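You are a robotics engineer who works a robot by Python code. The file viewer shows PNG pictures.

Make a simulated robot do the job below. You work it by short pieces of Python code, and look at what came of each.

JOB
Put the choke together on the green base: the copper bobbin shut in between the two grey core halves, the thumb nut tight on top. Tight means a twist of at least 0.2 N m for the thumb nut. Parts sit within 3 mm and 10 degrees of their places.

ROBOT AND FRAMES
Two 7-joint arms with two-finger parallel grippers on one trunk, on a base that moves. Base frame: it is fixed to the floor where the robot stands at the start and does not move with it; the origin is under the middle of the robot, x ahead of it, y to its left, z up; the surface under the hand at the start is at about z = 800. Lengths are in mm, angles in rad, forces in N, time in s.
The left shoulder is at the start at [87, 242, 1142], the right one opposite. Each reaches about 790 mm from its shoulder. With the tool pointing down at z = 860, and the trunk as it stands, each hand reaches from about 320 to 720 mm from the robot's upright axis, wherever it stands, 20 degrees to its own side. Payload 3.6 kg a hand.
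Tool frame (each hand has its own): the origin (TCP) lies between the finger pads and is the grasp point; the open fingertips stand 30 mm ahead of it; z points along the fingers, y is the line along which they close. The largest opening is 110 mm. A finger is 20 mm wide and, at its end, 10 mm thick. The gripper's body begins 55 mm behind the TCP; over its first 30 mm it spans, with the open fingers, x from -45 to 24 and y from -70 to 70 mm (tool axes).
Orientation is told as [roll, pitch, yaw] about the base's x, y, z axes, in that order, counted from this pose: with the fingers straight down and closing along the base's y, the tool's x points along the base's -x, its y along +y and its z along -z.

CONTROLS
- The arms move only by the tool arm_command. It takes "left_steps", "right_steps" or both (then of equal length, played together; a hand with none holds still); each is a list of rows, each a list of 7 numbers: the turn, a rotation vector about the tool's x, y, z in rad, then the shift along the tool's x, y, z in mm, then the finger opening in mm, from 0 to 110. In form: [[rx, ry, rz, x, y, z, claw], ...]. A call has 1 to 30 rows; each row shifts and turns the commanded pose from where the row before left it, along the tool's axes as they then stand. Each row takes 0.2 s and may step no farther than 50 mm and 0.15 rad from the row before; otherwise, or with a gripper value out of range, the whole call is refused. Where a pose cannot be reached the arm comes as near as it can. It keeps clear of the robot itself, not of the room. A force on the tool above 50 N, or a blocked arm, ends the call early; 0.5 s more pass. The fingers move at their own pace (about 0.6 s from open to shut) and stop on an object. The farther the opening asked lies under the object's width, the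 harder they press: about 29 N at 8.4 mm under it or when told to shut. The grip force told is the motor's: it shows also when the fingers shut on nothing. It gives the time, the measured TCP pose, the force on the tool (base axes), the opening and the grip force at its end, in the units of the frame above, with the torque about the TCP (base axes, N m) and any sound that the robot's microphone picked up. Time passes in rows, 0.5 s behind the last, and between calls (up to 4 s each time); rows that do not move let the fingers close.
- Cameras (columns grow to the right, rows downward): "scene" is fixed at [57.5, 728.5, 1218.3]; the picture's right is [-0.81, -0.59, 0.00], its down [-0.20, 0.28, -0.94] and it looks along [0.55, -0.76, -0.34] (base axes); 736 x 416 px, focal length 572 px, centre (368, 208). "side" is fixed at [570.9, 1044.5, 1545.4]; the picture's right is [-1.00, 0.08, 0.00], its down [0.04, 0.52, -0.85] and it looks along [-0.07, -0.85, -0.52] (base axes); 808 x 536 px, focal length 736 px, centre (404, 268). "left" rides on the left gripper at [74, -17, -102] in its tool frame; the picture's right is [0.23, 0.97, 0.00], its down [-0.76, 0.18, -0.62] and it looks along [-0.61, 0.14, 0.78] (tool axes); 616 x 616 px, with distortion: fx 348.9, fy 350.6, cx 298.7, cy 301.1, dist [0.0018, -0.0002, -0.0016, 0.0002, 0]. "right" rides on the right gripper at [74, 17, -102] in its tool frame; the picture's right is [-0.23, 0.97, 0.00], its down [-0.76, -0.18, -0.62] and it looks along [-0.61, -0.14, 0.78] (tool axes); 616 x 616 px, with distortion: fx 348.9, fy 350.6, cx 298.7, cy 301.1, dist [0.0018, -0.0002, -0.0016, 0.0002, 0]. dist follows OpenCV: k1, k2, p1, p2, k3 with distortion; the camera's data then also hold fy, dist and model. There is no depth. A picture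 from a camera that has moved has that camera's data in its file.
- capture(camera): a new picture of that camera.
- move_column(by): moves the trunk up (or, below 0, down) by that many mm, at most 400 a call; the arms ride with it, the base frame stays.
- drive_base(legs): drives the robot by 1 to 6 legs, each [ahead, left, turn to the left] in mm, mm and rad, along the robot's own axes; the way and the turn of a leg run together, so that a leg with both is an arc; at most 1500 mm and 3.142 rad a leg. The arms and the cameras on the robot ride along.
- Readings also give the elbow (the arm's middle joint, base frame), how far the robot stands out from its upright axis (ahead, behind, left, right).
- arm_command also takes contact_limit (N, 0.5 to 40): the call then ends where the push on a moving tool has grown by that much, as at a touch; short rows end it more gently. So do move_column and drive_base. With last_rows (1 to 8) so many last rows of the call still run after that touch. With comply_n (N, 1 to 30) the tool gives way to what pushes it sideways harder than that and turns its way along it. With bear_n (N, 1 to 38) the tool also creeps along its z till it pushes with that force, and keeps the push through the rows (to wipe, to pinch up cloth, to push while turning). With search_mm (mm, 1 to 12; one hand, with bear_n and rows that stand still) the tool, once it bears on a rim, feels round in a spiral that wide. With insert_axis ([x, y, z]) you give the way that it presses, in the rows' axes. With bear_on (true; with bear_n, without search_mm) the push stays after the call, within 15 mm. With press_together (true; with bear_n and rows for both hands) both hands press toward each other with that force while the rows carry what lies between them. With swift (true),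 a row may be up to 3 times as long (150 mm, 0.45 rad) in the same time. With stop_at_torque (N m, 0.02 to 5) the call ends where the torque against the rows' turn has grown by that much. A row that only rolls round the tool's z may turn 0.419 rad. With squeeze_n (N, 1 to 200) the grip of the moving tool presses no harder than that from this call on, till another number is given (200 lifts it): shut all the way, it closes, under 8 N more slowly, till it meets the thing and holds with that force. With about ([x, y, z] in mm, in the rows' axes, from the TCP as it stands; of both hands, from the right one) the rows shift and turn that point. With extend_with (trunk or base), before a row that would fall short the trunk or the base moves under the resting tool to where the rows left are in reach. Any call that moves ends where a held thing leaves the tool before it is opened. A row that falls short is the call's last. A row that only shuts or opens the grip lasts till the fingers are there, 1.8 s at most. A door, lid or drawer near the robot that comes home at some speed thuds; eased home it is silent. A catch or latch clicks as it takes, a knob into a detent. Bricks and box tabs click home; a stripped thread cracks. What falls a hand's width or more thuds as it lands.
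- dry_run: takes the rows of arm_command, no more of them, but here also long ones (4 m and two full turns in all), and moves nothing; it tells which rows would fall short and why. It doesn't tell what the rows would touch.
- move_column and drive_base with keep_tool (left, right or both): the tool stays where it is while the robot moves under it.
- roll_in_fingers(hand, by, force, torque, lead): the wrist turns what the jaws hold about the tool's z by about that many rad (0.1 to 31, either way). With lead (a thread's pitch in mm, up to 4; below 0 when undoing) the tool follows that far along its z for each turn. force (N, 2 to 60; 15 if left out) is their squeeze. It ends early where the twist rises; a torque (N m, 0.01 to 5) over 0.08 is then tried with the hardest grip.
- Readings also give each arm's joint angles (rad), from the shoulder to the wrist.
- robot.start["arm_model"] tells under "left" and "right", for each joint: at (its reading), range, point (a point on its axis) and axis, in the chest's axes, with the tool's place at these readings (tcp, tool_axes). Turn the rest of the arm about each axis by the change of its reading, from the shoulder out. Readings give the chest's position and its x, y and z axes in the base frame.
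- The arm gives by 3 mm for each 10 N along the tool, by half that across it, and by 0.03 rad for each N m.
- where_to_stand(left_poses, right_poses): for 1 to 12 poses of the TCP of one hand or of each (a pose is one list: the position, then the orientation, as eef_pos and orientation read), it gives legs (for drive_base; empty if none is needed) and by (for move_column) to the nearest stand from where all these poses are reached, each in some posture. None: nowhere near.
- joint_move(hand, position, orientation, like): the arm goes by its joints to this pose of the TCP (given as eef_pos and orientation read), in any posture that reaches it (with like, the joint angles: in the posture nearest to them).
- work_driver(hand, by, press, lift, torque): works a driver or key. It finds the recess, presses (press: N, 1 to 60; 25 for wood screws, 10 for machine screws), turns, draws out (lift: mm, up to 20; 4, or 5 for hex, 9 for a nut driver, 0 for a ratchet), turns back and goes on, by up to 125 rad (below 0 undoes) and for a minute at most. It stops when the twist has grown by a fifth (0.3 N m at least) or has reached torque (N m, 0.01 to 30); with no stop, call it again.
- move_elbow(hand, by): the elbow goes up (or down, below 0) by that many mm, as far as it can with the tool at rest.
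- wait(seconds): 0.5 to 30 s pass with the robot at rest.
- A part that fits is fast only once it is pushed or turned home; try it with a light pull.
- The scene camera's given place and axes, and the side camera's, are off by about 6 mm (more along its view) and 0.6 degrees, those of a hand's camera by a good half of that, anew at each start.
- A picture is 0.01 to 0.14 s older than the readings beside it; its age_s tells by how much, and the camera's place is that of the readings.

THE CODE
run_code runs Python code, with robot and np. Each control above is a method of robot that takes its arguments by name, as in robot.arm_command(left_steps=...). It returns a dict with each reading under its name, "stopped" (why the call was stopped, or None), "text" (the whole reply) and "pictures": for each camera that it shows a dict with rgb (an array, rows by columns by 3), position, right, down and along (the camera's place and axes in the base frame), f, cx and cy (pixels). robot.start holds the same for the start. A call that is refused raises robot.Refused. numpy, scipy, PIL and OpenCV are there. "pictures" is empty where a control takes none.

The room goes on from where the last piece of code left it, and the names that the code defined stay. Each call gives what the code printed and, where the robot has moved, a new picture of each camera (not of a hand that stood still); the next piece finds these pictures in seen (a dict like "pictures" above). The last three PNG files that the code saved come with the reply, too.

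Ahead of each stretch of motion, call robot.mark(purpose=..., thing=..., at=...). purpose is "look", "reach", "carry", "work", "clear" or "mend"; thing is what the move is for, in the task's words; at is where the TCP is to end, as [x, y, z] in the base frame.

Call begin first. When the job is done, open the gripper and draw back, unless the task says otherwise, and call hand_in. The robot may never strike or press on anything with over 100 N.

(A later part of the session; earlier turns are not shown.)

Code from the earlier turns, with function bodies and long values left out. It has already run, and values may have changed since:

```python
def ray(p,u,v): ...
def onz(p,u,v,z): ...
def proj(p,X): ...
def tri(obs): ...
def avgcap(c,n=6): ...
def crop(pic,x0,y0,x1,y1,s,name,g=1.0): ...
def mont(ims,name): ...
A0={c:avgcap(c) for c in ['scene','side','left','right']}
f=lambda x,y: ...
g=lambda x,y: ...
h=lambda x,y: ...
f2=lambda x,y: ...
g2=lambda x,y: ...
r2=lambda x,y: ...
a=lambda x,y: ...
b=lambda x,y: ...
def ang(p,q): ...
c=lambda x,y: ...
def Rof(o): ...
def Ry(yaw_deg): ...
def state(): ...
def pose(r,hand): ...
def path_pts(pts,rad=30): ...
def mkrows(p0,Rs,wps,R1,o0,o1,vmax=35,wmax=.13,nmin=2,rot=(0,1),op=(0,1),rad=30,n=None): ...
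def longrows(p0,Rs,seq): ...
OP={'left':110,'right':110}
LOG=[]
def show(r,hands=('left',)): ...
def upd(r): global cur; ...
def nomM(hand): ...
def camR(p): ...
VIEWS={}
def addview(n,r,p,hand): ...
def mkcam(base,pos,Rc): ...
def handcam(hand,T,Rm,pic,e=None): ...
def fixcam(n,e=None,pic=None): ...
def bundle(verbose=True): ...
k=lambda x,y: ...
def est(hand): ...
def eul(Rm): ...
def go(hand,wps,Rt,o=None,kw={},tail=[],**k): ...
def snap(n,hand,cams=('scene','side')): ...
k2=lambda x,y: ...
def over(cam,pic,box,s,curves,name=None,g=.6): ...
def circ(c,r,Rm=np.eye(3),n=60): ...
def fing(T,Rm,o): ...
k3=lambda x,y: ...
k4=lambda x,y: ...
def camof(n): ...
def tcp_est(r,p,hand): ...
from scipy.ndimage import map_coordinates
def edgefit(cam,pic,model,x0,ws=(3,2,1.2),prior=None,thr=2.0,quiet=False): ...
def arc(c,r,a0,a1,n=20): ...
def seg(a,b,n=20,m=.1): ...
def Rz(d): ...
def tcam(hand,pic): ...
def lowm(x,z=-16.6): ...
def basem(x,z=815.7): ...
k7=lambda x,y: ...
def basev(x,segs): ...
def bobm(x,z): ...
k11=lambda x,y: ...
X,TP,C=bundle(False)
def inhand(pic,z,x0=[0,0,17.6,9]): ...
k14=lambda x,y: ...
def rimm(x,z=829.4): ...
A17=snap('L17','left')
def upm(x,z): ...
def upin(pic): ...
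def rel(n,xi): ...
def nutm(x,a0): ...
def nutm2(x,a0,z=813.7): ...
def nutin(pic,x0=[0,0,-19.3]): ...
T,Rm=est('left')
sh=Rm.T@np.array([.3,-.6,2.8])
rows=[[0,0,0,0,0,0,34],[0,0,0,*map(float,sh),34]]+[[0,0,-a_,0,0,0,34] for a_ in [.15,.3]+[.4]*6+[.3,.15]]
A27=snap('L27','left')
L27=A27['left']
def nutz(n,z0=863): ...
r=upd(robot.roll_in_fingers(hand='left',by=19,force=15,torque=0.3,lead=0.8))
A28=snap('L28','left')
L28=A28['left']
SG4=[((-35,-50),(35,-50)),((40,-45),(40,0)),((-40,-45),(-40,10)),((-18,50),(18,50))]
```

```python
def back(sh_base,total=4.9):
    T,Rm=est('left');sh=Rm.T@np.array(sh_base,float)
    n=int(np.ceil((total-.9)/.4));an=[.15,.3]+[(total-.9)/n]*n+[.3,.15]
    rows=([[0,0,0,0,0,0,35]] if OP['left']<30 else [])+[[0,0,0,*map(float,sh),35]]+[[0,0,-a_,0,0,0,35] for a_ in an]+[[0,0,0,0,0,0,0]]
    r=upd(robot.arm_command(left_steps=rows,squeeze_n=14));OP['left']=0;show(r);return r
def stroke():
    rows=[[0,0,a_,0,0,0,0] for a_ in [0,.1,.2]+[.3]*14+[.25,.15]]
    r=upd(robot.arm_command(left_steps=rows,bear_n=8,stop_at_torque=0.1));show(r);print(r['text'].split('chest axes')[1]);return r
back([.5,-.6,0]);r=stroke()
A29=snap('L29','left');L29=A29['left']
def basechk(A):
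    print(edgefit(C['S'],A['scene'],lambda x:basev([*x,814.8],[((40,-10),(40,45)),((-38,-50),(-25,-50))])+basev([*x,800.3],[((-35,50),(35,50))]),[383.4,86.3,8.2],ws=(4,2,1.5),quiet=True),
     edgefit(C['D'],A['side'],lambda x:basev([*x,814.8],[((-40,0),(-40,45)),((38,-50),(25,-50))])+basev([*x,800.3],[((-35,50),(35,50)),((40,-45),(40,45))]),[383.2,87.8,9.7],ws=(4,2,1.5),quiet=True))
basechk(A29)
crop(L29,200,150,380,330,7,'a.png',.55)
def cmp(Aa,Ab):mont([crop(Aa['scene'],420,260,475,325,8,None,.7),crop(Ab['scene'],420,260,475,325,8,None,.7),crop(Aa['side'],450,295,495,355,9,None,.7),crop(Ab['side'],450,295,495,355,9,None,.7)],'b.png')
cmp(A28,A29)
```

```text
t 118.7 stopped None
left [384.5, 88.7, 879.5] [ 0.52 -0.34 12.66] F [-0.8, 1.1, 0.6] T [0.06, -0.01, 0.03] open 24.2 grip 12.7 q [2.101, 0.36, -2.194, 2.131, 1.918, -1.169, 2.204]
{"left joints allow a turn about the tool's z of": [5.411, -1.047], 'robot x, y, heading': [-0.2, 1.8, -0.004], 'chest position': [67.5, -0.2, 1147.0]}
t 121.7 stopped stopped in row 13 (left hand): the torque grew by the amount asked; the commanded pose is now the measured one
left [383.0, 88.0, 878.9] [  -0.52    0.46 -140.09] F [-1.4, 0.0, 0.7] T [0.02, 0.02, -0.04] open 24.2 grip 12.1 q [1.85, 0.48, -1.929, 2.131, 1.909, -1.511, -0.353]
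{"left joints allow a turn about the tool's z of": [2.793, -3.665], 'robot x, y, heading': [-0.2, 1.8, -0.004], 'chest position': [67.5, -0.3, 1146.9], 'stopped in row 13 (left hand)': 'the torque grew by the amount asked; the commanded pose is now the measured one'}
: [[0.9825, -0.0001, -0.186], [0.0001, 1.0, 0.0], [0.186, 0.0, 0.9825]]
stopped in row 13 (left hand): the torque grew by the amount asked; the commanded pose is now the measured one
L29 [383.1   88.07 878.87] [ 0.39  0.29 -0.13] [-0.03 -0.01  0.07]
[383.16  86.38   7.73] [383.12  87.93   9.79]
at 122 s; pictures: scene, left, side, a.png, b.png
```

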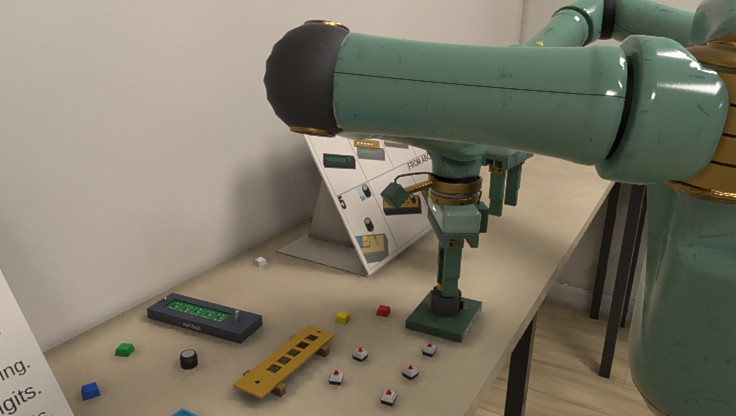

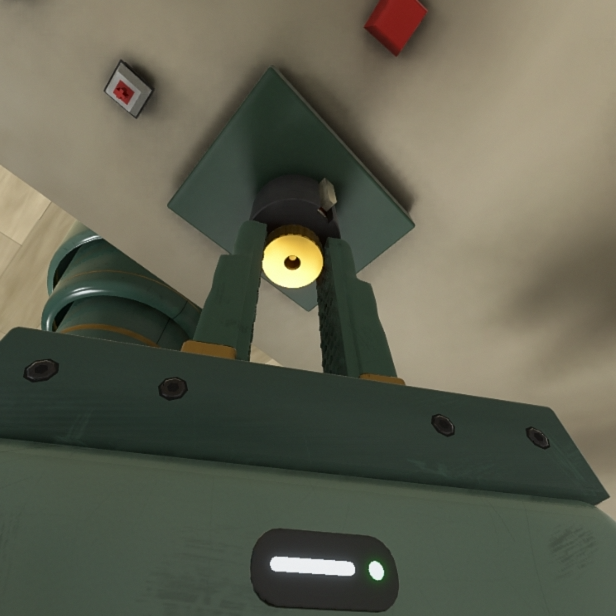

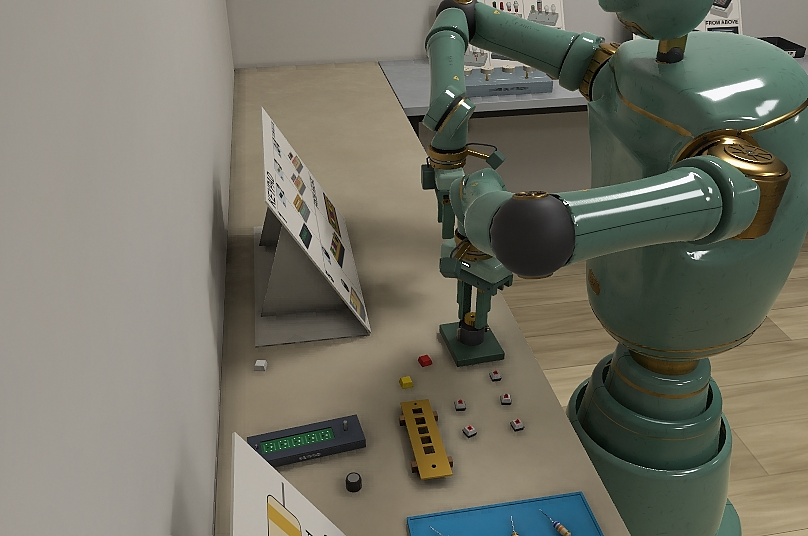

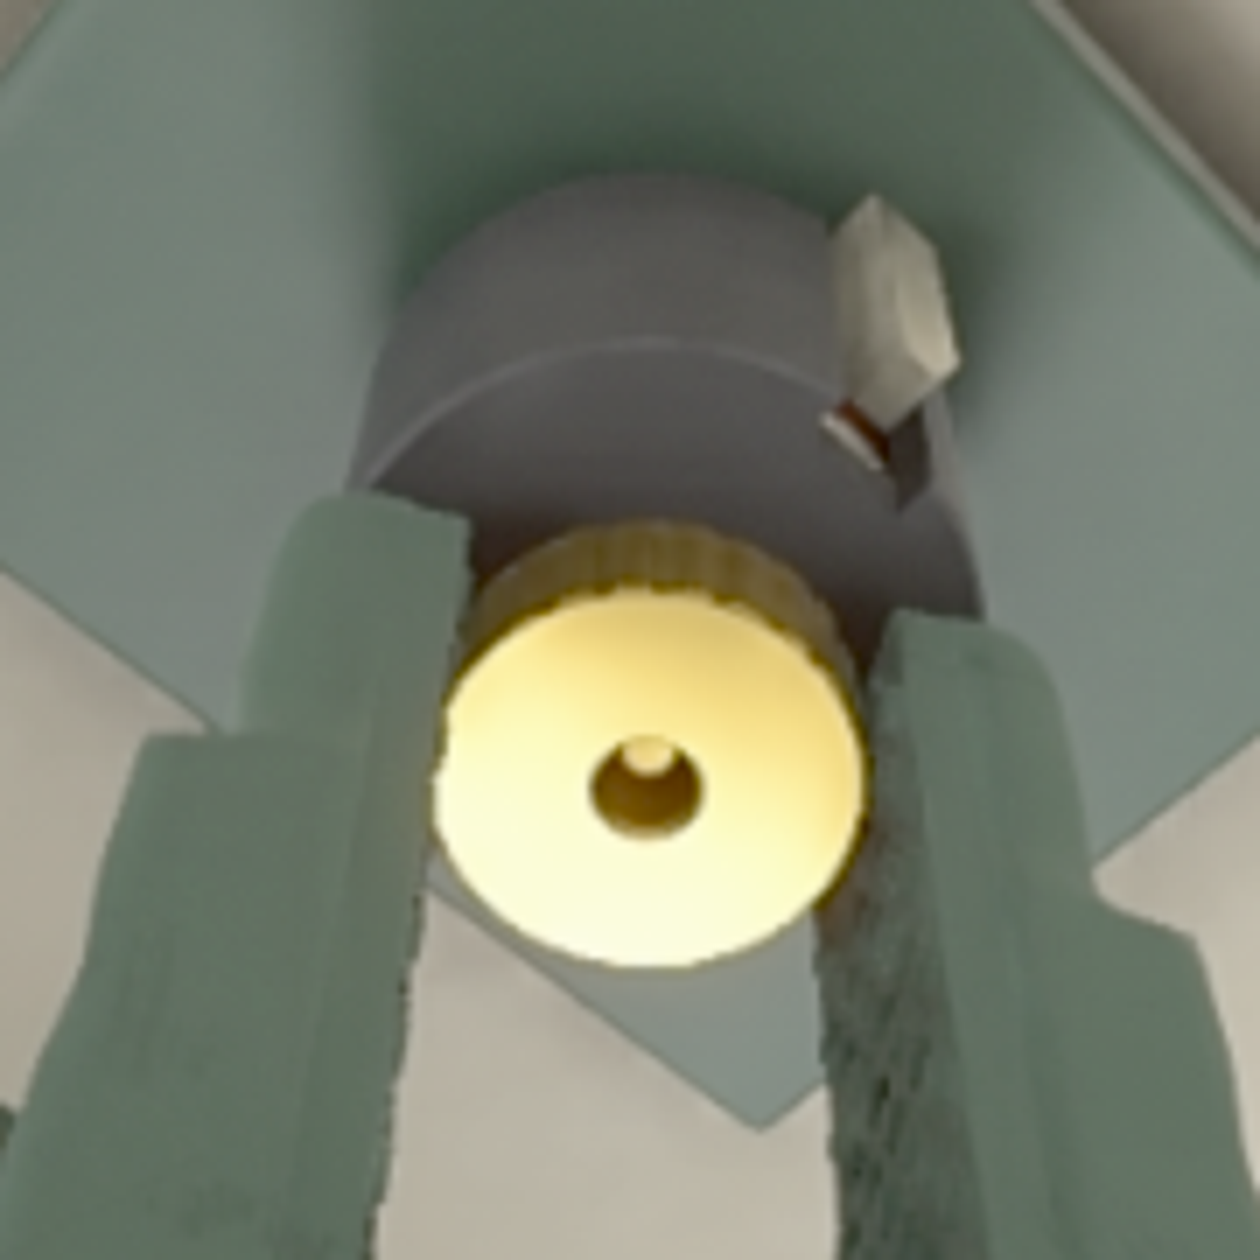

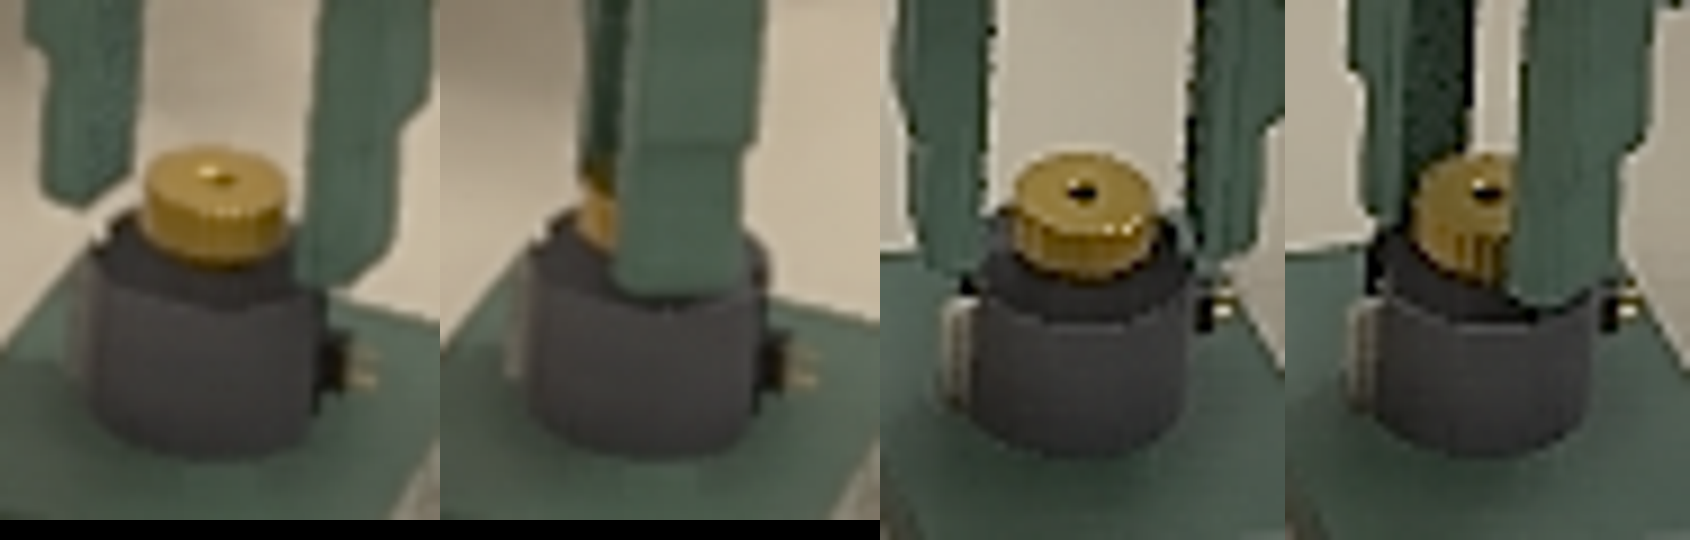

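```python
rows=[[0,0,0,0,0,0,0]]*4+[[0,0,.04,0,0,0,0]]*5
r=upd(robot.arm_command(left_steps=rows,bear_n=13,stop_at_torque=0.3,squeeze_n=200));show(r);print(r['text'].split('chest axes')[1])
A30=snap('L30','left');L30=A30['left'];basechk(A30)
crop(L30,200,150,380,330,7,'a.png',.55)
```

```text
t 124.5 stopped None
left [382.8, 88.0, 878.8] [  -0.23    0.74 -151.15] F [-1.5, 2.6, 13.1] T [0.02, 0.08, 0.21] open 23.9 grip 28.0 q [1.833, 0.485, -1.911, 2.133, 1.904, -1.534, -0.534]
{"left joints allow a turn about the tool's z of": [2.618, -3.84], 'robot x, y, heading': [-0.2, 1.8, -0.004], 'chest position': [65.5, -0.8, 1146.6]}
: [[0.9827, 0.0, -0.1852], [0.0, 1.0, -0.0001], [0.1852, 0.0001, 0.9827]]
L30 [382.69  88.2  878.83] [-0.44  0.8   0.11] [-0.01  0.05  0.23]
[383.2   86.37   7.81] [383.14  87.93   9.76]
at 125 s; pictures: scene, left, side, a.png
```

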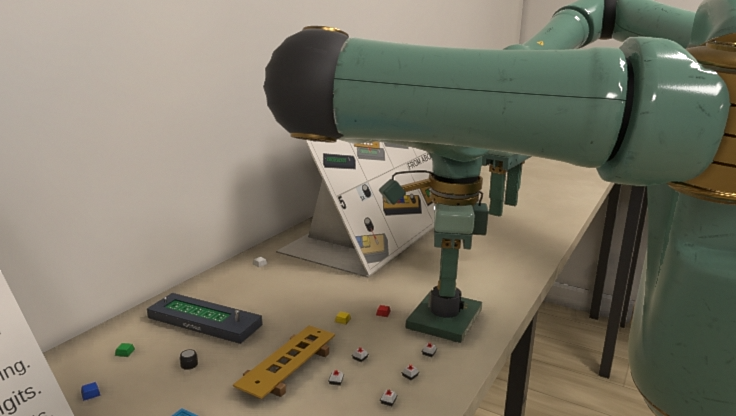

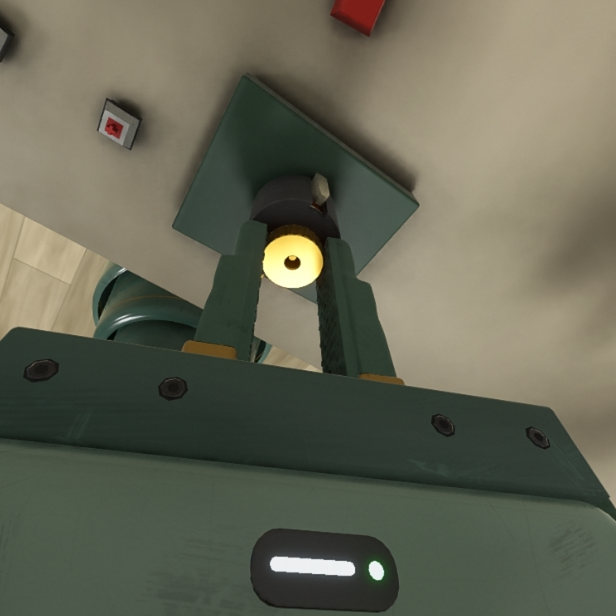

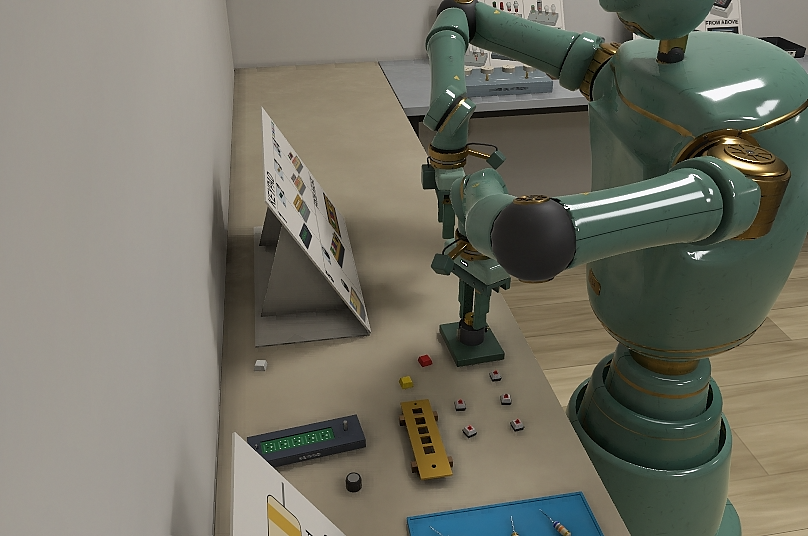

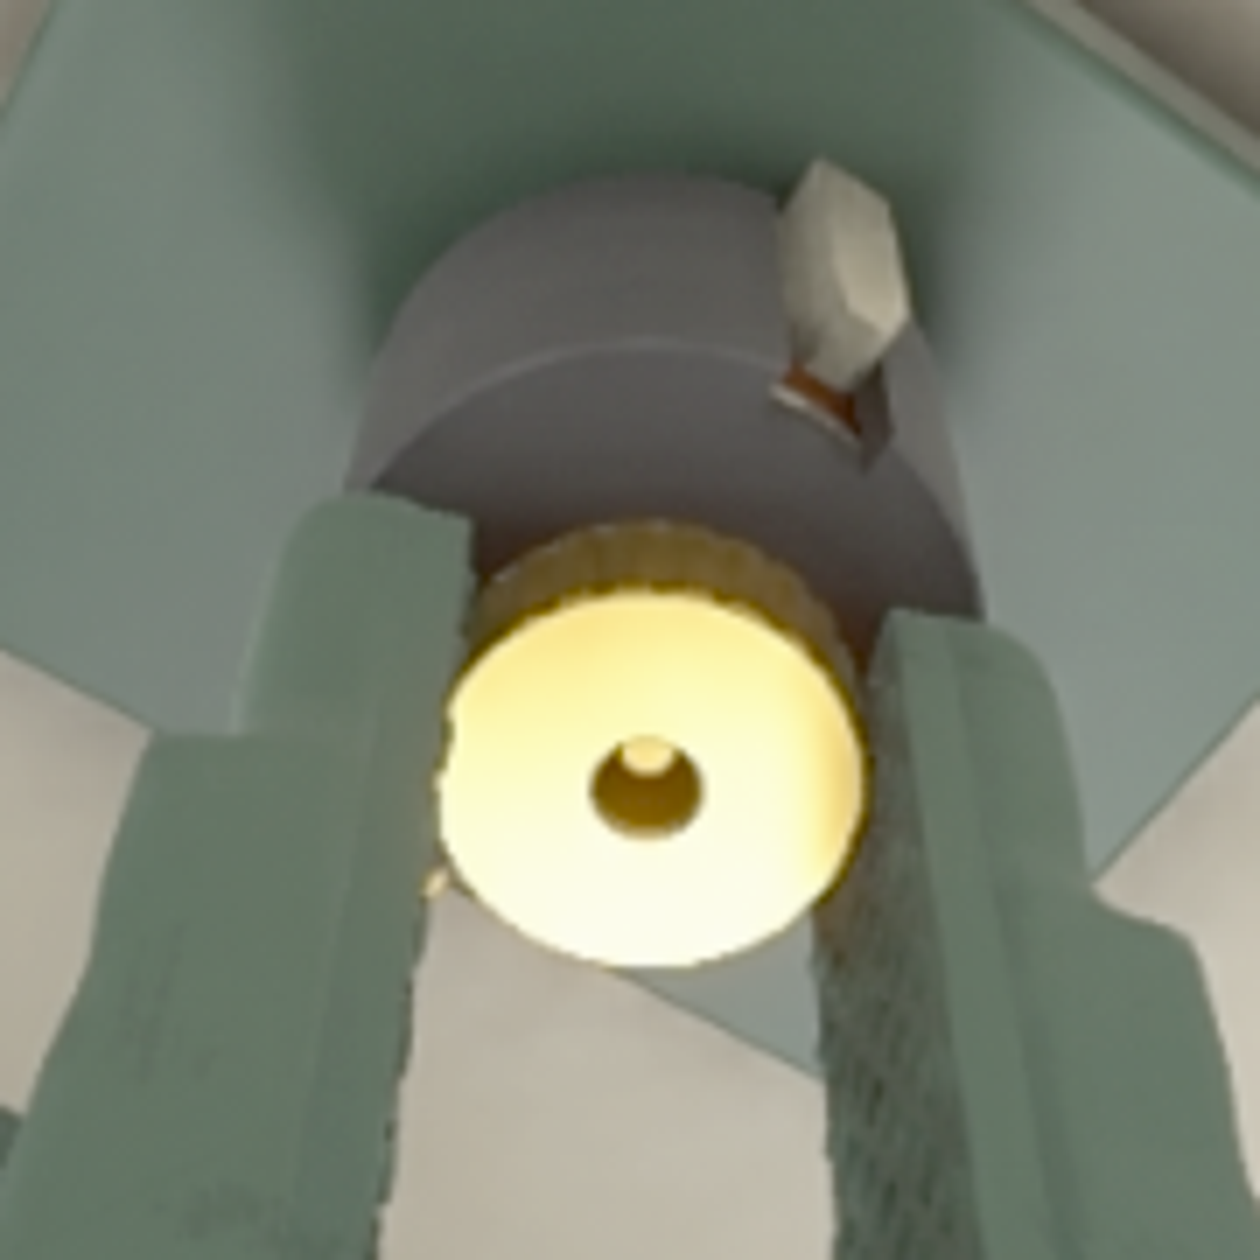

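```python
rows=[[0,0,.04,0,0,0,0]]*5
r=upd(robot.arm_command(left_steps=rows,bear_n=13,stop_at_torque=0.35));show(r);print(r['text'].split('chest axes')[1])
A31=snap('L31','left');L31=A31['left'];basechk(A31)
mont([crop(L29,255,215,330,260,7,None,.55),crop(L30,255,215,330,260,7,None,.55),crop(L31,255,215,330,260,7,None,.55)],'a.png')
```

```text
t 125.8 stopped None
left [383.7, 89.6, 877.8] [  -0.57    0.46 -161.98] F [-1.1, 3.2, 12.9] T [0.07, 0.02, 0.24] open 23.9 grip 28.7 q [1.813, 0.49, -1.892, 2.129, 1.906, -1.555, -0.721]
{"left joints allow a turn about the tool's z of": [2.443, -4.014], 'robot x, y, heading': [-0.2, 1.8, -0.004], 'chest position': [65.6, -0.7, 1146.6]}
: [[0.9827, 0.0001, -0.1852], [-0.0001, 1.0, -0.0001], [0.1852, 0.0001, 0.9827]]
L31 [383.73  89.56 878.24] [ 0.14 -0.17  1.77] [-0.1  -0.02  0.08]
[383.24  86.39   7.82] [383.13  87.94   9.75]
at 126 s; pictures: scene, left, side, a.png
```

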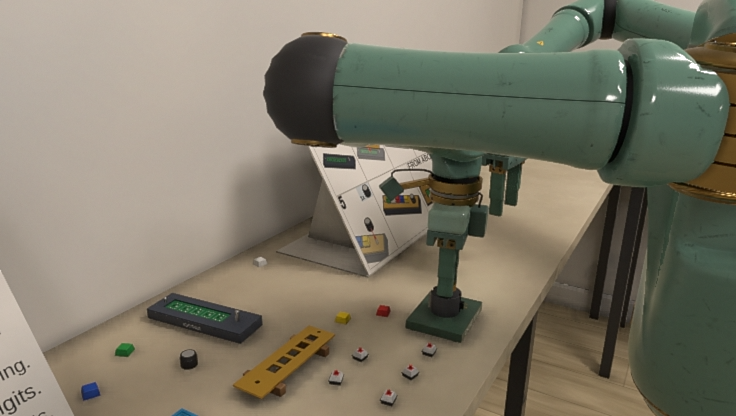

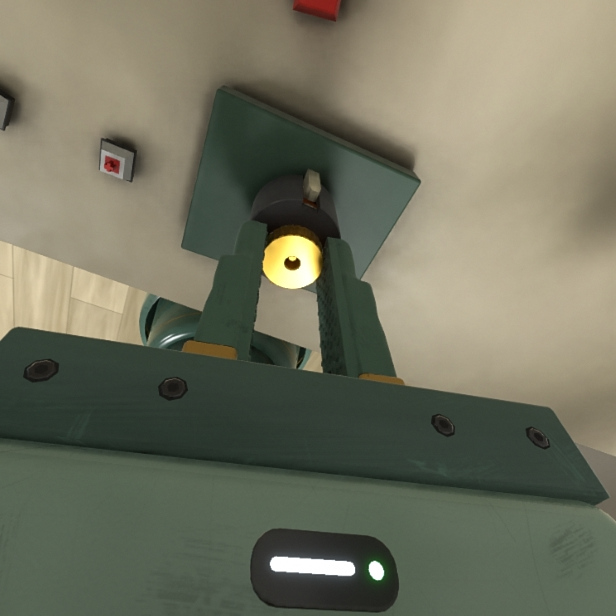

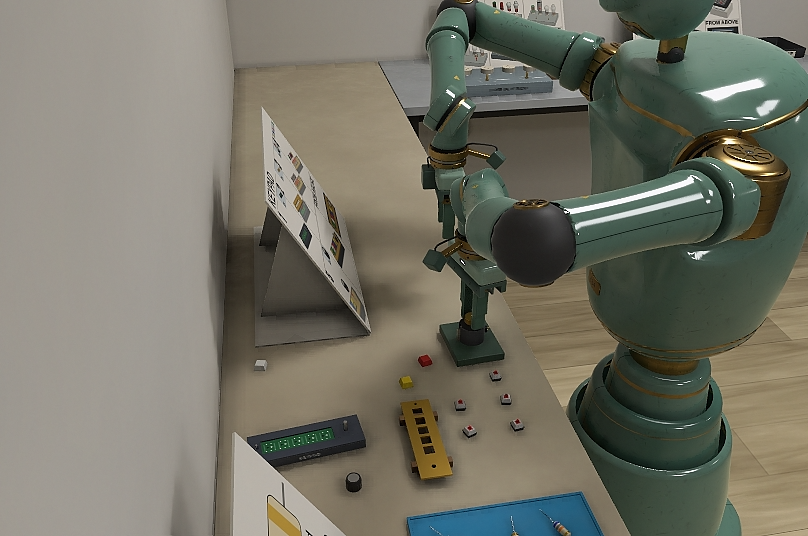

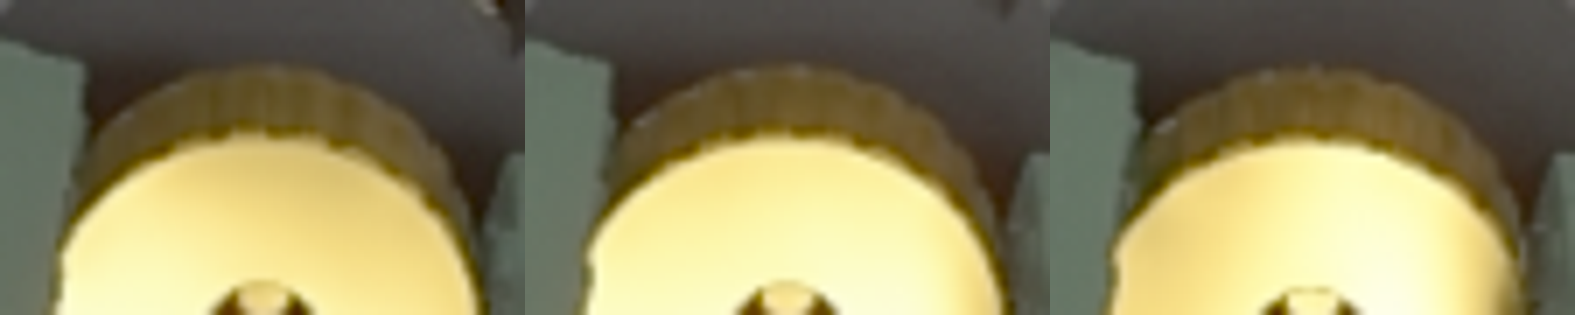

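```python
ts=[]
for i in range(4):
    r=upd(robot.wait(seconds=0.5));ts.append(r['left_ft_torque']+r['left_force'])
print(np.array(ts),np.mean(ts,0),r['left_orientation'])
print('zero',np.mean([l['left_ft_torque'][2] for l in LOG[:25]]),np.std([l['left_ft_torque'][2] for l in LOG[:25]]))
L32=avgcap('left',10)
def prof(pic):
    c_=tcam('left',pic);x=edgefit(c_,pic,lambda x:[arc([x[0],x[1],-19.5],x[2],-60,60,30),arc([x[0],x[1],-19.5],x[2],130,240,30)],[0,0,12],ws=(3,1.5),quiet=True)
    out=[]
    for dz in np.linspace(2.5,7,8):
        uv=proj(c_,arc([x[0],x[1],-19.5-dz],12.5,150,230,161));out.append(map_coordinates(pic['rgb'].astype(float).sum(2),[uv[:,1],uv[:,0]],order=1))
    p=np.mean(out,0);t=np.radians(np.linspace(150,230,161));p=p-np.polyval(np.polyfit(t,p,4),t)
    sp={n:np.sum(p*np.hanning(161)*np.exp(-1j*n*(t-t.mean()))) for n in range(16,60)};n=max(sp,key=lambda k:abs(sp[k]))
    return x,n,round(abs(sp[n])),[round(np.angle(sp[k])/k,3) for k in(30,32,36)]
for p_ in(L29,L30,L31,L32):print(prof(p_))
```

```text
[[ 0.07  0.05  0.19 -2.4   3.   13.8 ]
 [ 0.06  0.    0.09 -1.7   3.4  13.9 ]
 [ 0.06  0.    0.17 -1.3   3.   14.6 ]
 [ 0.04  0.05  0.12 -2.    3.3  14.3 ]] [ 0.06  0.03  0.14 -1.85  3.17 14.15] [-0.006, 0.008, -2.838]
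zero 0.004 0.0256124969497314
(array([-0.34, -0.04, 12.58]), 29, 174, [np.float64(0.031), np.float64(0.037), np.float64(0.048)])
(array([-0.29, -0.01, 12.59]), 30, 128, [np.float64(0.015), np.float64(0.016), np.float64(0.003)])
(array([-0.06,  0.02, 12.62]), 21, 195, [np.float64(0.01), np.float64(0.017), np.float64(0.022)])
(array([ 0.03,  0.07, 12.62]), 16, 136, [np.float64(0.023), np.float64(0.024), np.float64(0.046)])
at 128 s; pictures: scene, side
```

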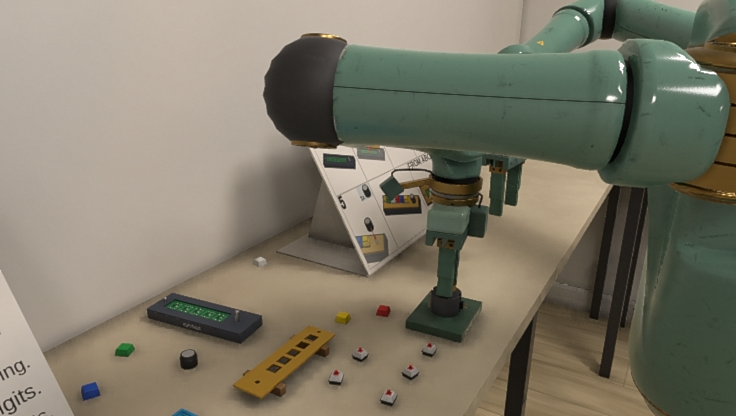

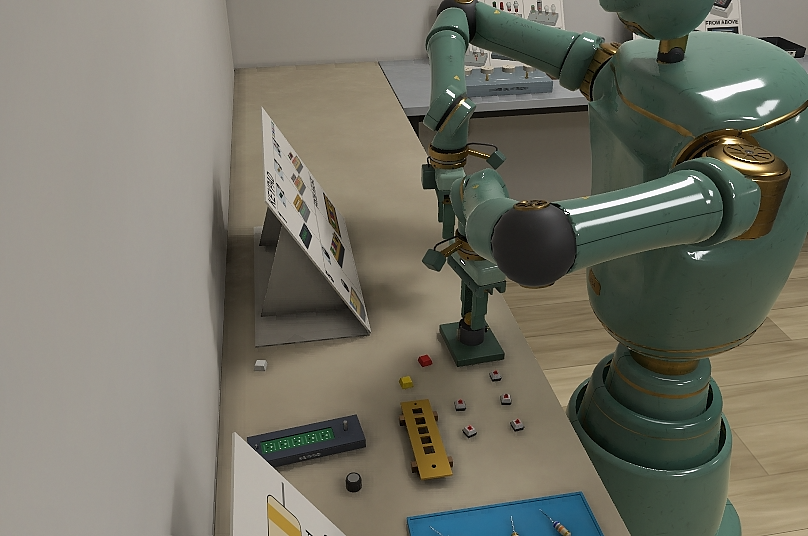

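```python
rows=[[0,0,.035,0,0,0,0]]*6
r=upd(robot.arm_command(left_steps=rows,bear_n=12,stop_at_torque=0.2));show(r);print(r['text'].split('chest axes')[1])
A33=snap('L33','left');L33=A33['left'];basechk(A33)
mont([crop(L31,255,215,330,295,7,None,.55),crop(L32,255,215,330,295,7,None,.55),crop(L33,255,215,330,295,7,None,.55)],'a.png')
```

```text
t 130.4 stopped stopped in row 5 (left hand): the torque grew by the amount asked; the commanded pose is now the measured one
left [383.9, 89.6, 877.3] [  -0.69    0.46 -170.45] F [-0.5, 1.5, 0.6] T [-0.01, 0.06, 0.0] open 24.3 grip 28.7 q [1.801, 0.492, -1.88, 2.131, 1.908, -1.574, -0.859]
{"left joints allow a turn about the tool's z of": [2.269, -4.189], 'robot x, y, heading': [-0.2, 1.8, -0.004], 'chest position': [67.0, 1.1, 1145.4], 'stopped in row 5 (left hand)': 'the torque grew by the amount asked; the commanded pose is now the measured one'}
: [[0.9825, -0.0002, -0.1862], [0.0002, 1.0, -0.0001], [0.1862, 0.0, 0.9825]]
stopped in row 5 (left hand): the torque grew by the amount asked; the commanded pose is now the measured one
L33 [383.49  89.35 877.6 ] [-1.63 -1.01  1.22] [-0.    0.01  0.04]
[383.24  86.37   7.79] [383.14  87.9    9.74]
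at 130 s; pictures: scene, left, side, a.png
```

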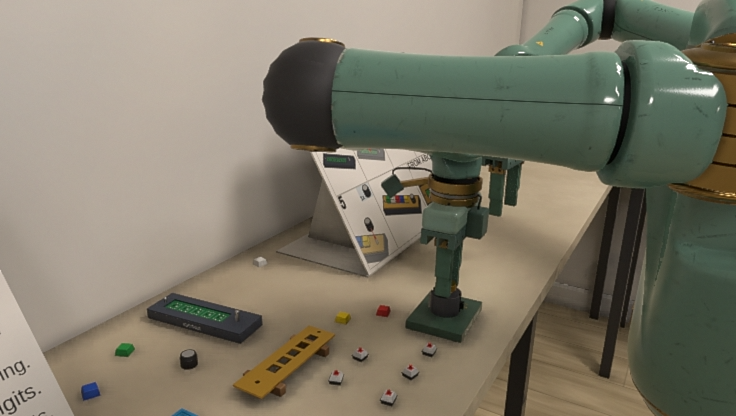

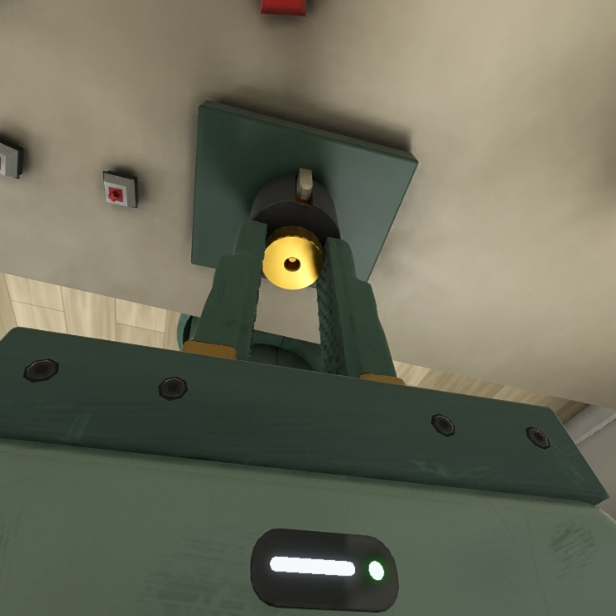

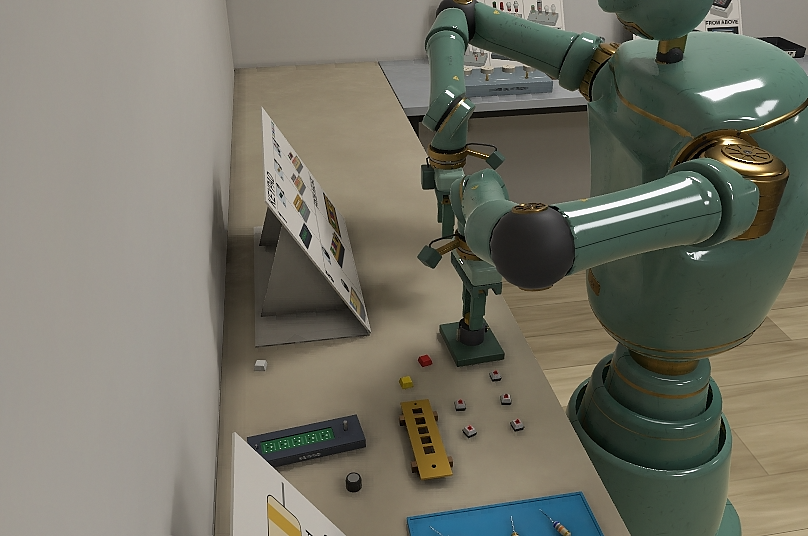

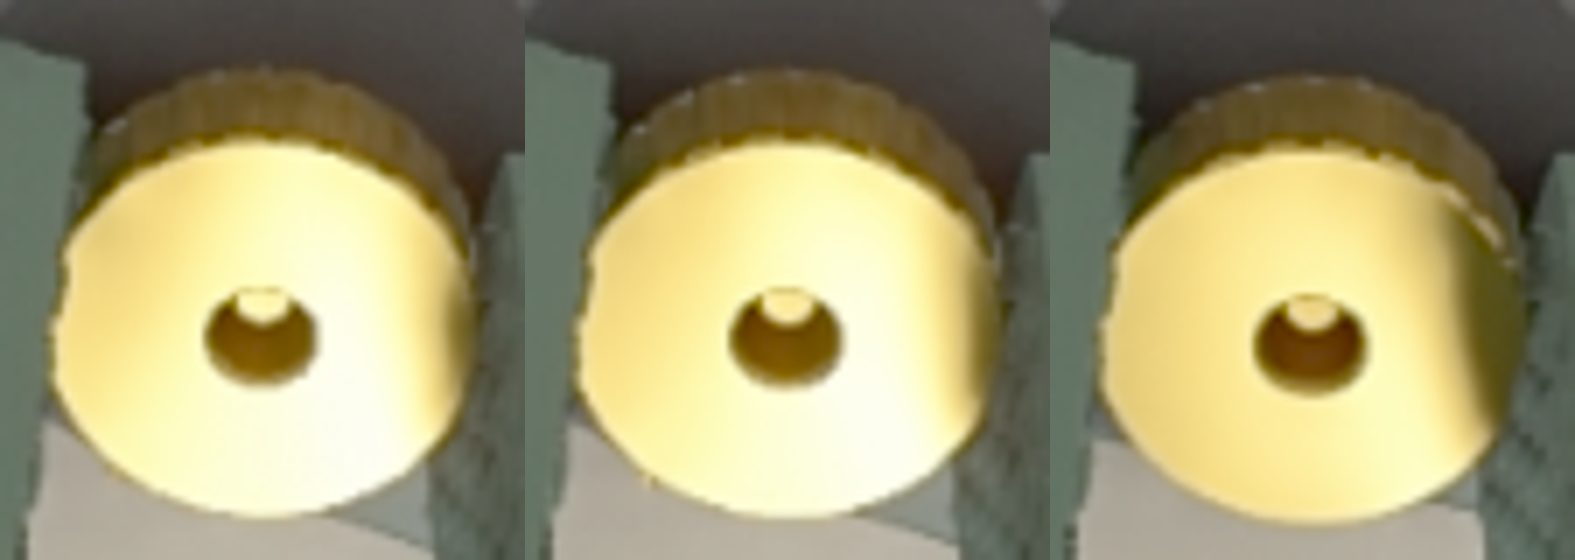

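```python
robot.mark(purpose='clear',thing='thumb nut',at=[390,150,985])
r=upd(robot.arm_command(left_steps=[[0,0,0,0,0,0,50]]));OP['left']=50
r=go('left',[[383.6,89.3,925],[390,150,985]],-170,80,rad=30,op=(.3,1),vmax=35)
A34=snap('L34','left');L34=A34['left'];basechk(A34)
c34=camof('L34');a0=ang(c34['position'],[383.6,89])
xb=edgefit(c34,L34,lambda x:basev(x,[((-35,-50),(35,-50)),((-40,-45),(-40,-20)),((40,-45),(40,45))]),[383.6,89,9.7,814],ws=(5,3,1.5))
cx,cy=383.6,89.2
cv=[(circ([cx,cy,815.2],21.1),'cyan'),(circ([cx,cy,844.8],21.1),'cyan'),(circ([cx,cy,858.6],12.55),'red')]
mont([over(C['S'],A34['scene'],(415,265,480,330),9,cv),crop(A34['scene'],415,265,480,330,9,None,.6),over(C['D'],A34['side'],(445,300,500,355),10,cv)],'b.png')
u,v=proj(c34,[cx,cy,835])[0].astype(int);crop(L34,max(u-80,0),max(v-80,0),min(u+80,616),v+80,7,'a.png',.55)
print([l['text'] for l in LOG if 'sound' in l['text'].lower()])
```

```text
t 132.6 stopped None
left [390.9, 148.1, 985.3] [  -0.23    0.17 -170.4 ] F [0.6, 0.8, -0.1] T [-0.01, -0.01, 0.0] open 80.2 grip 0.0 q [2.063, 0.73, -1.791, 2.224, 2.267, -1.716, -0.993]
{"left joints allow a turn about the tool's z of": [2.793, -4.538], 'robot x, y, heading': [-0.2, 1.8, -0.004], 'chest position': [67.2, 1.0, 1145.6]}
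est [390.92 148.15 985.66] [  -0.26    0.14 -170.34]
L34 [390.92 148.15 985.66] [0.09 0.22 1.45] [0.04 0.07 0.12]
[383.29  86.34   7.75] [383.16  87.86   9.76]
edgefit [381.56  87.5    9.65 810.49] rms 0.12 75 75
[]
at 133 s; pictures: scene, left, side, b.png, a.png
```

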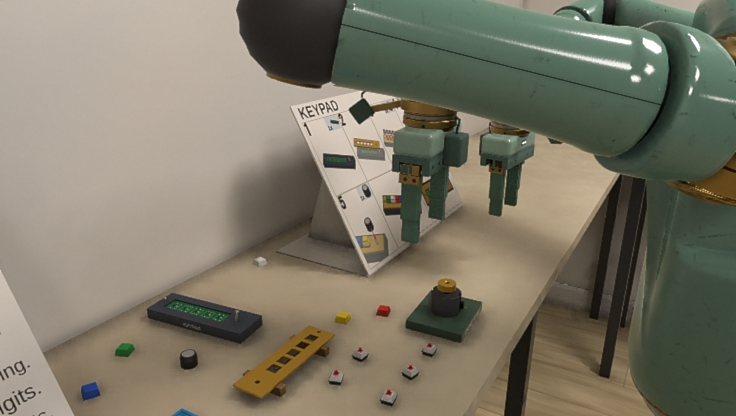

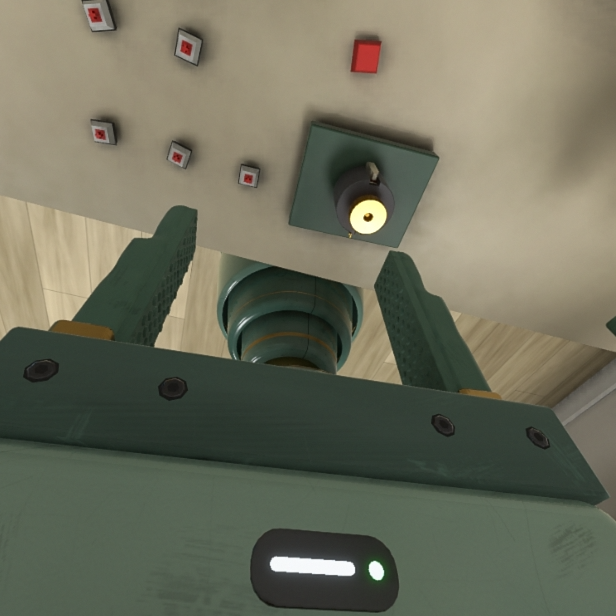

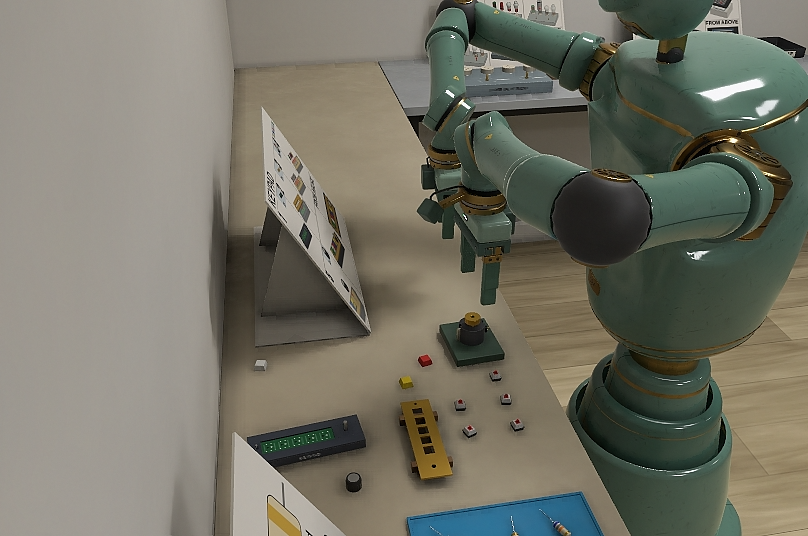

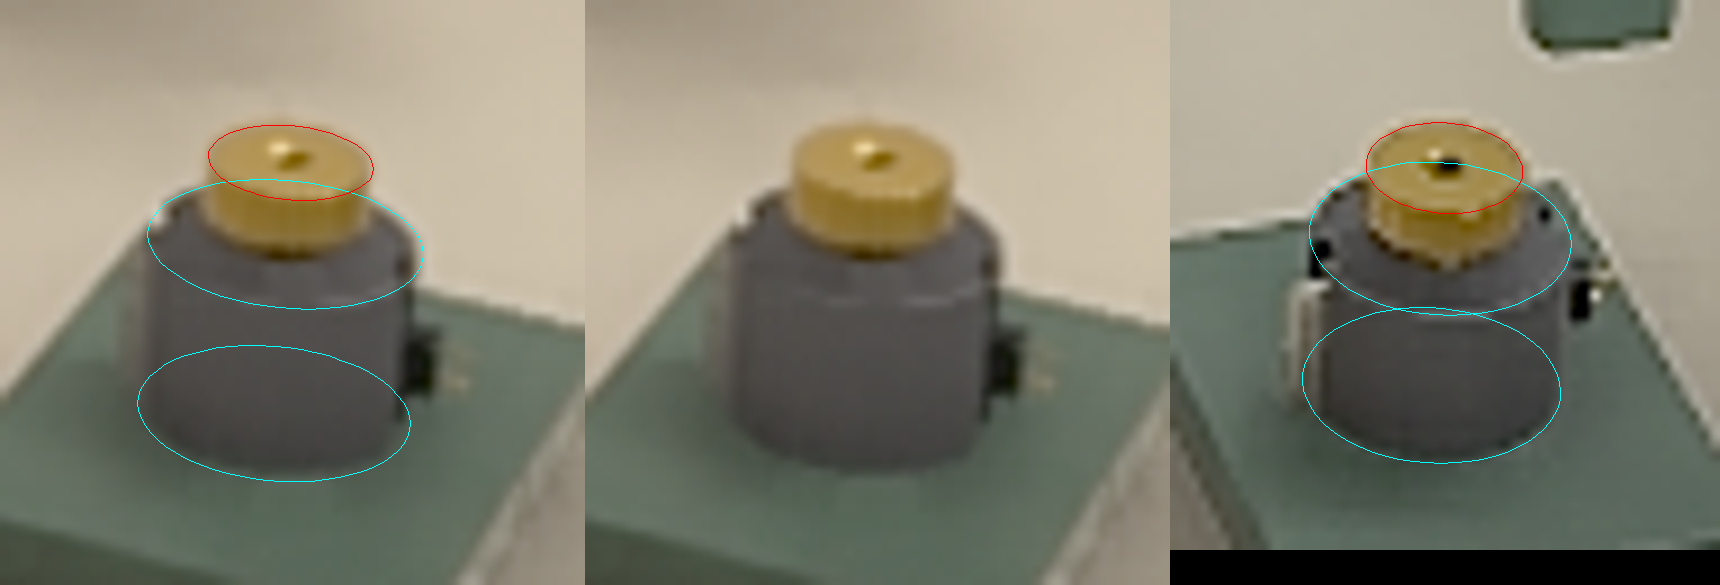

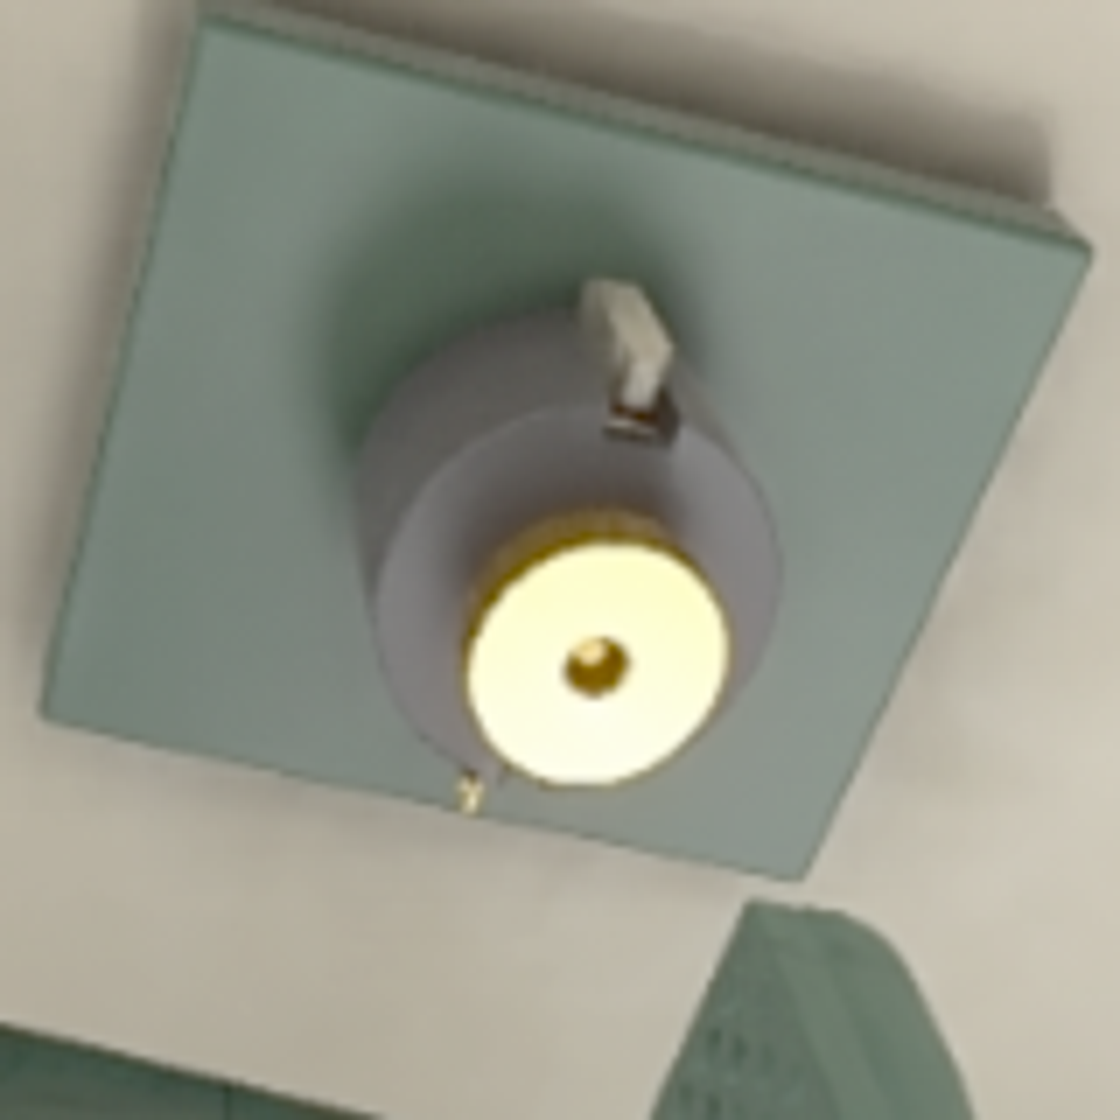

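Request:
hand_in()

```text
Handed in.
```

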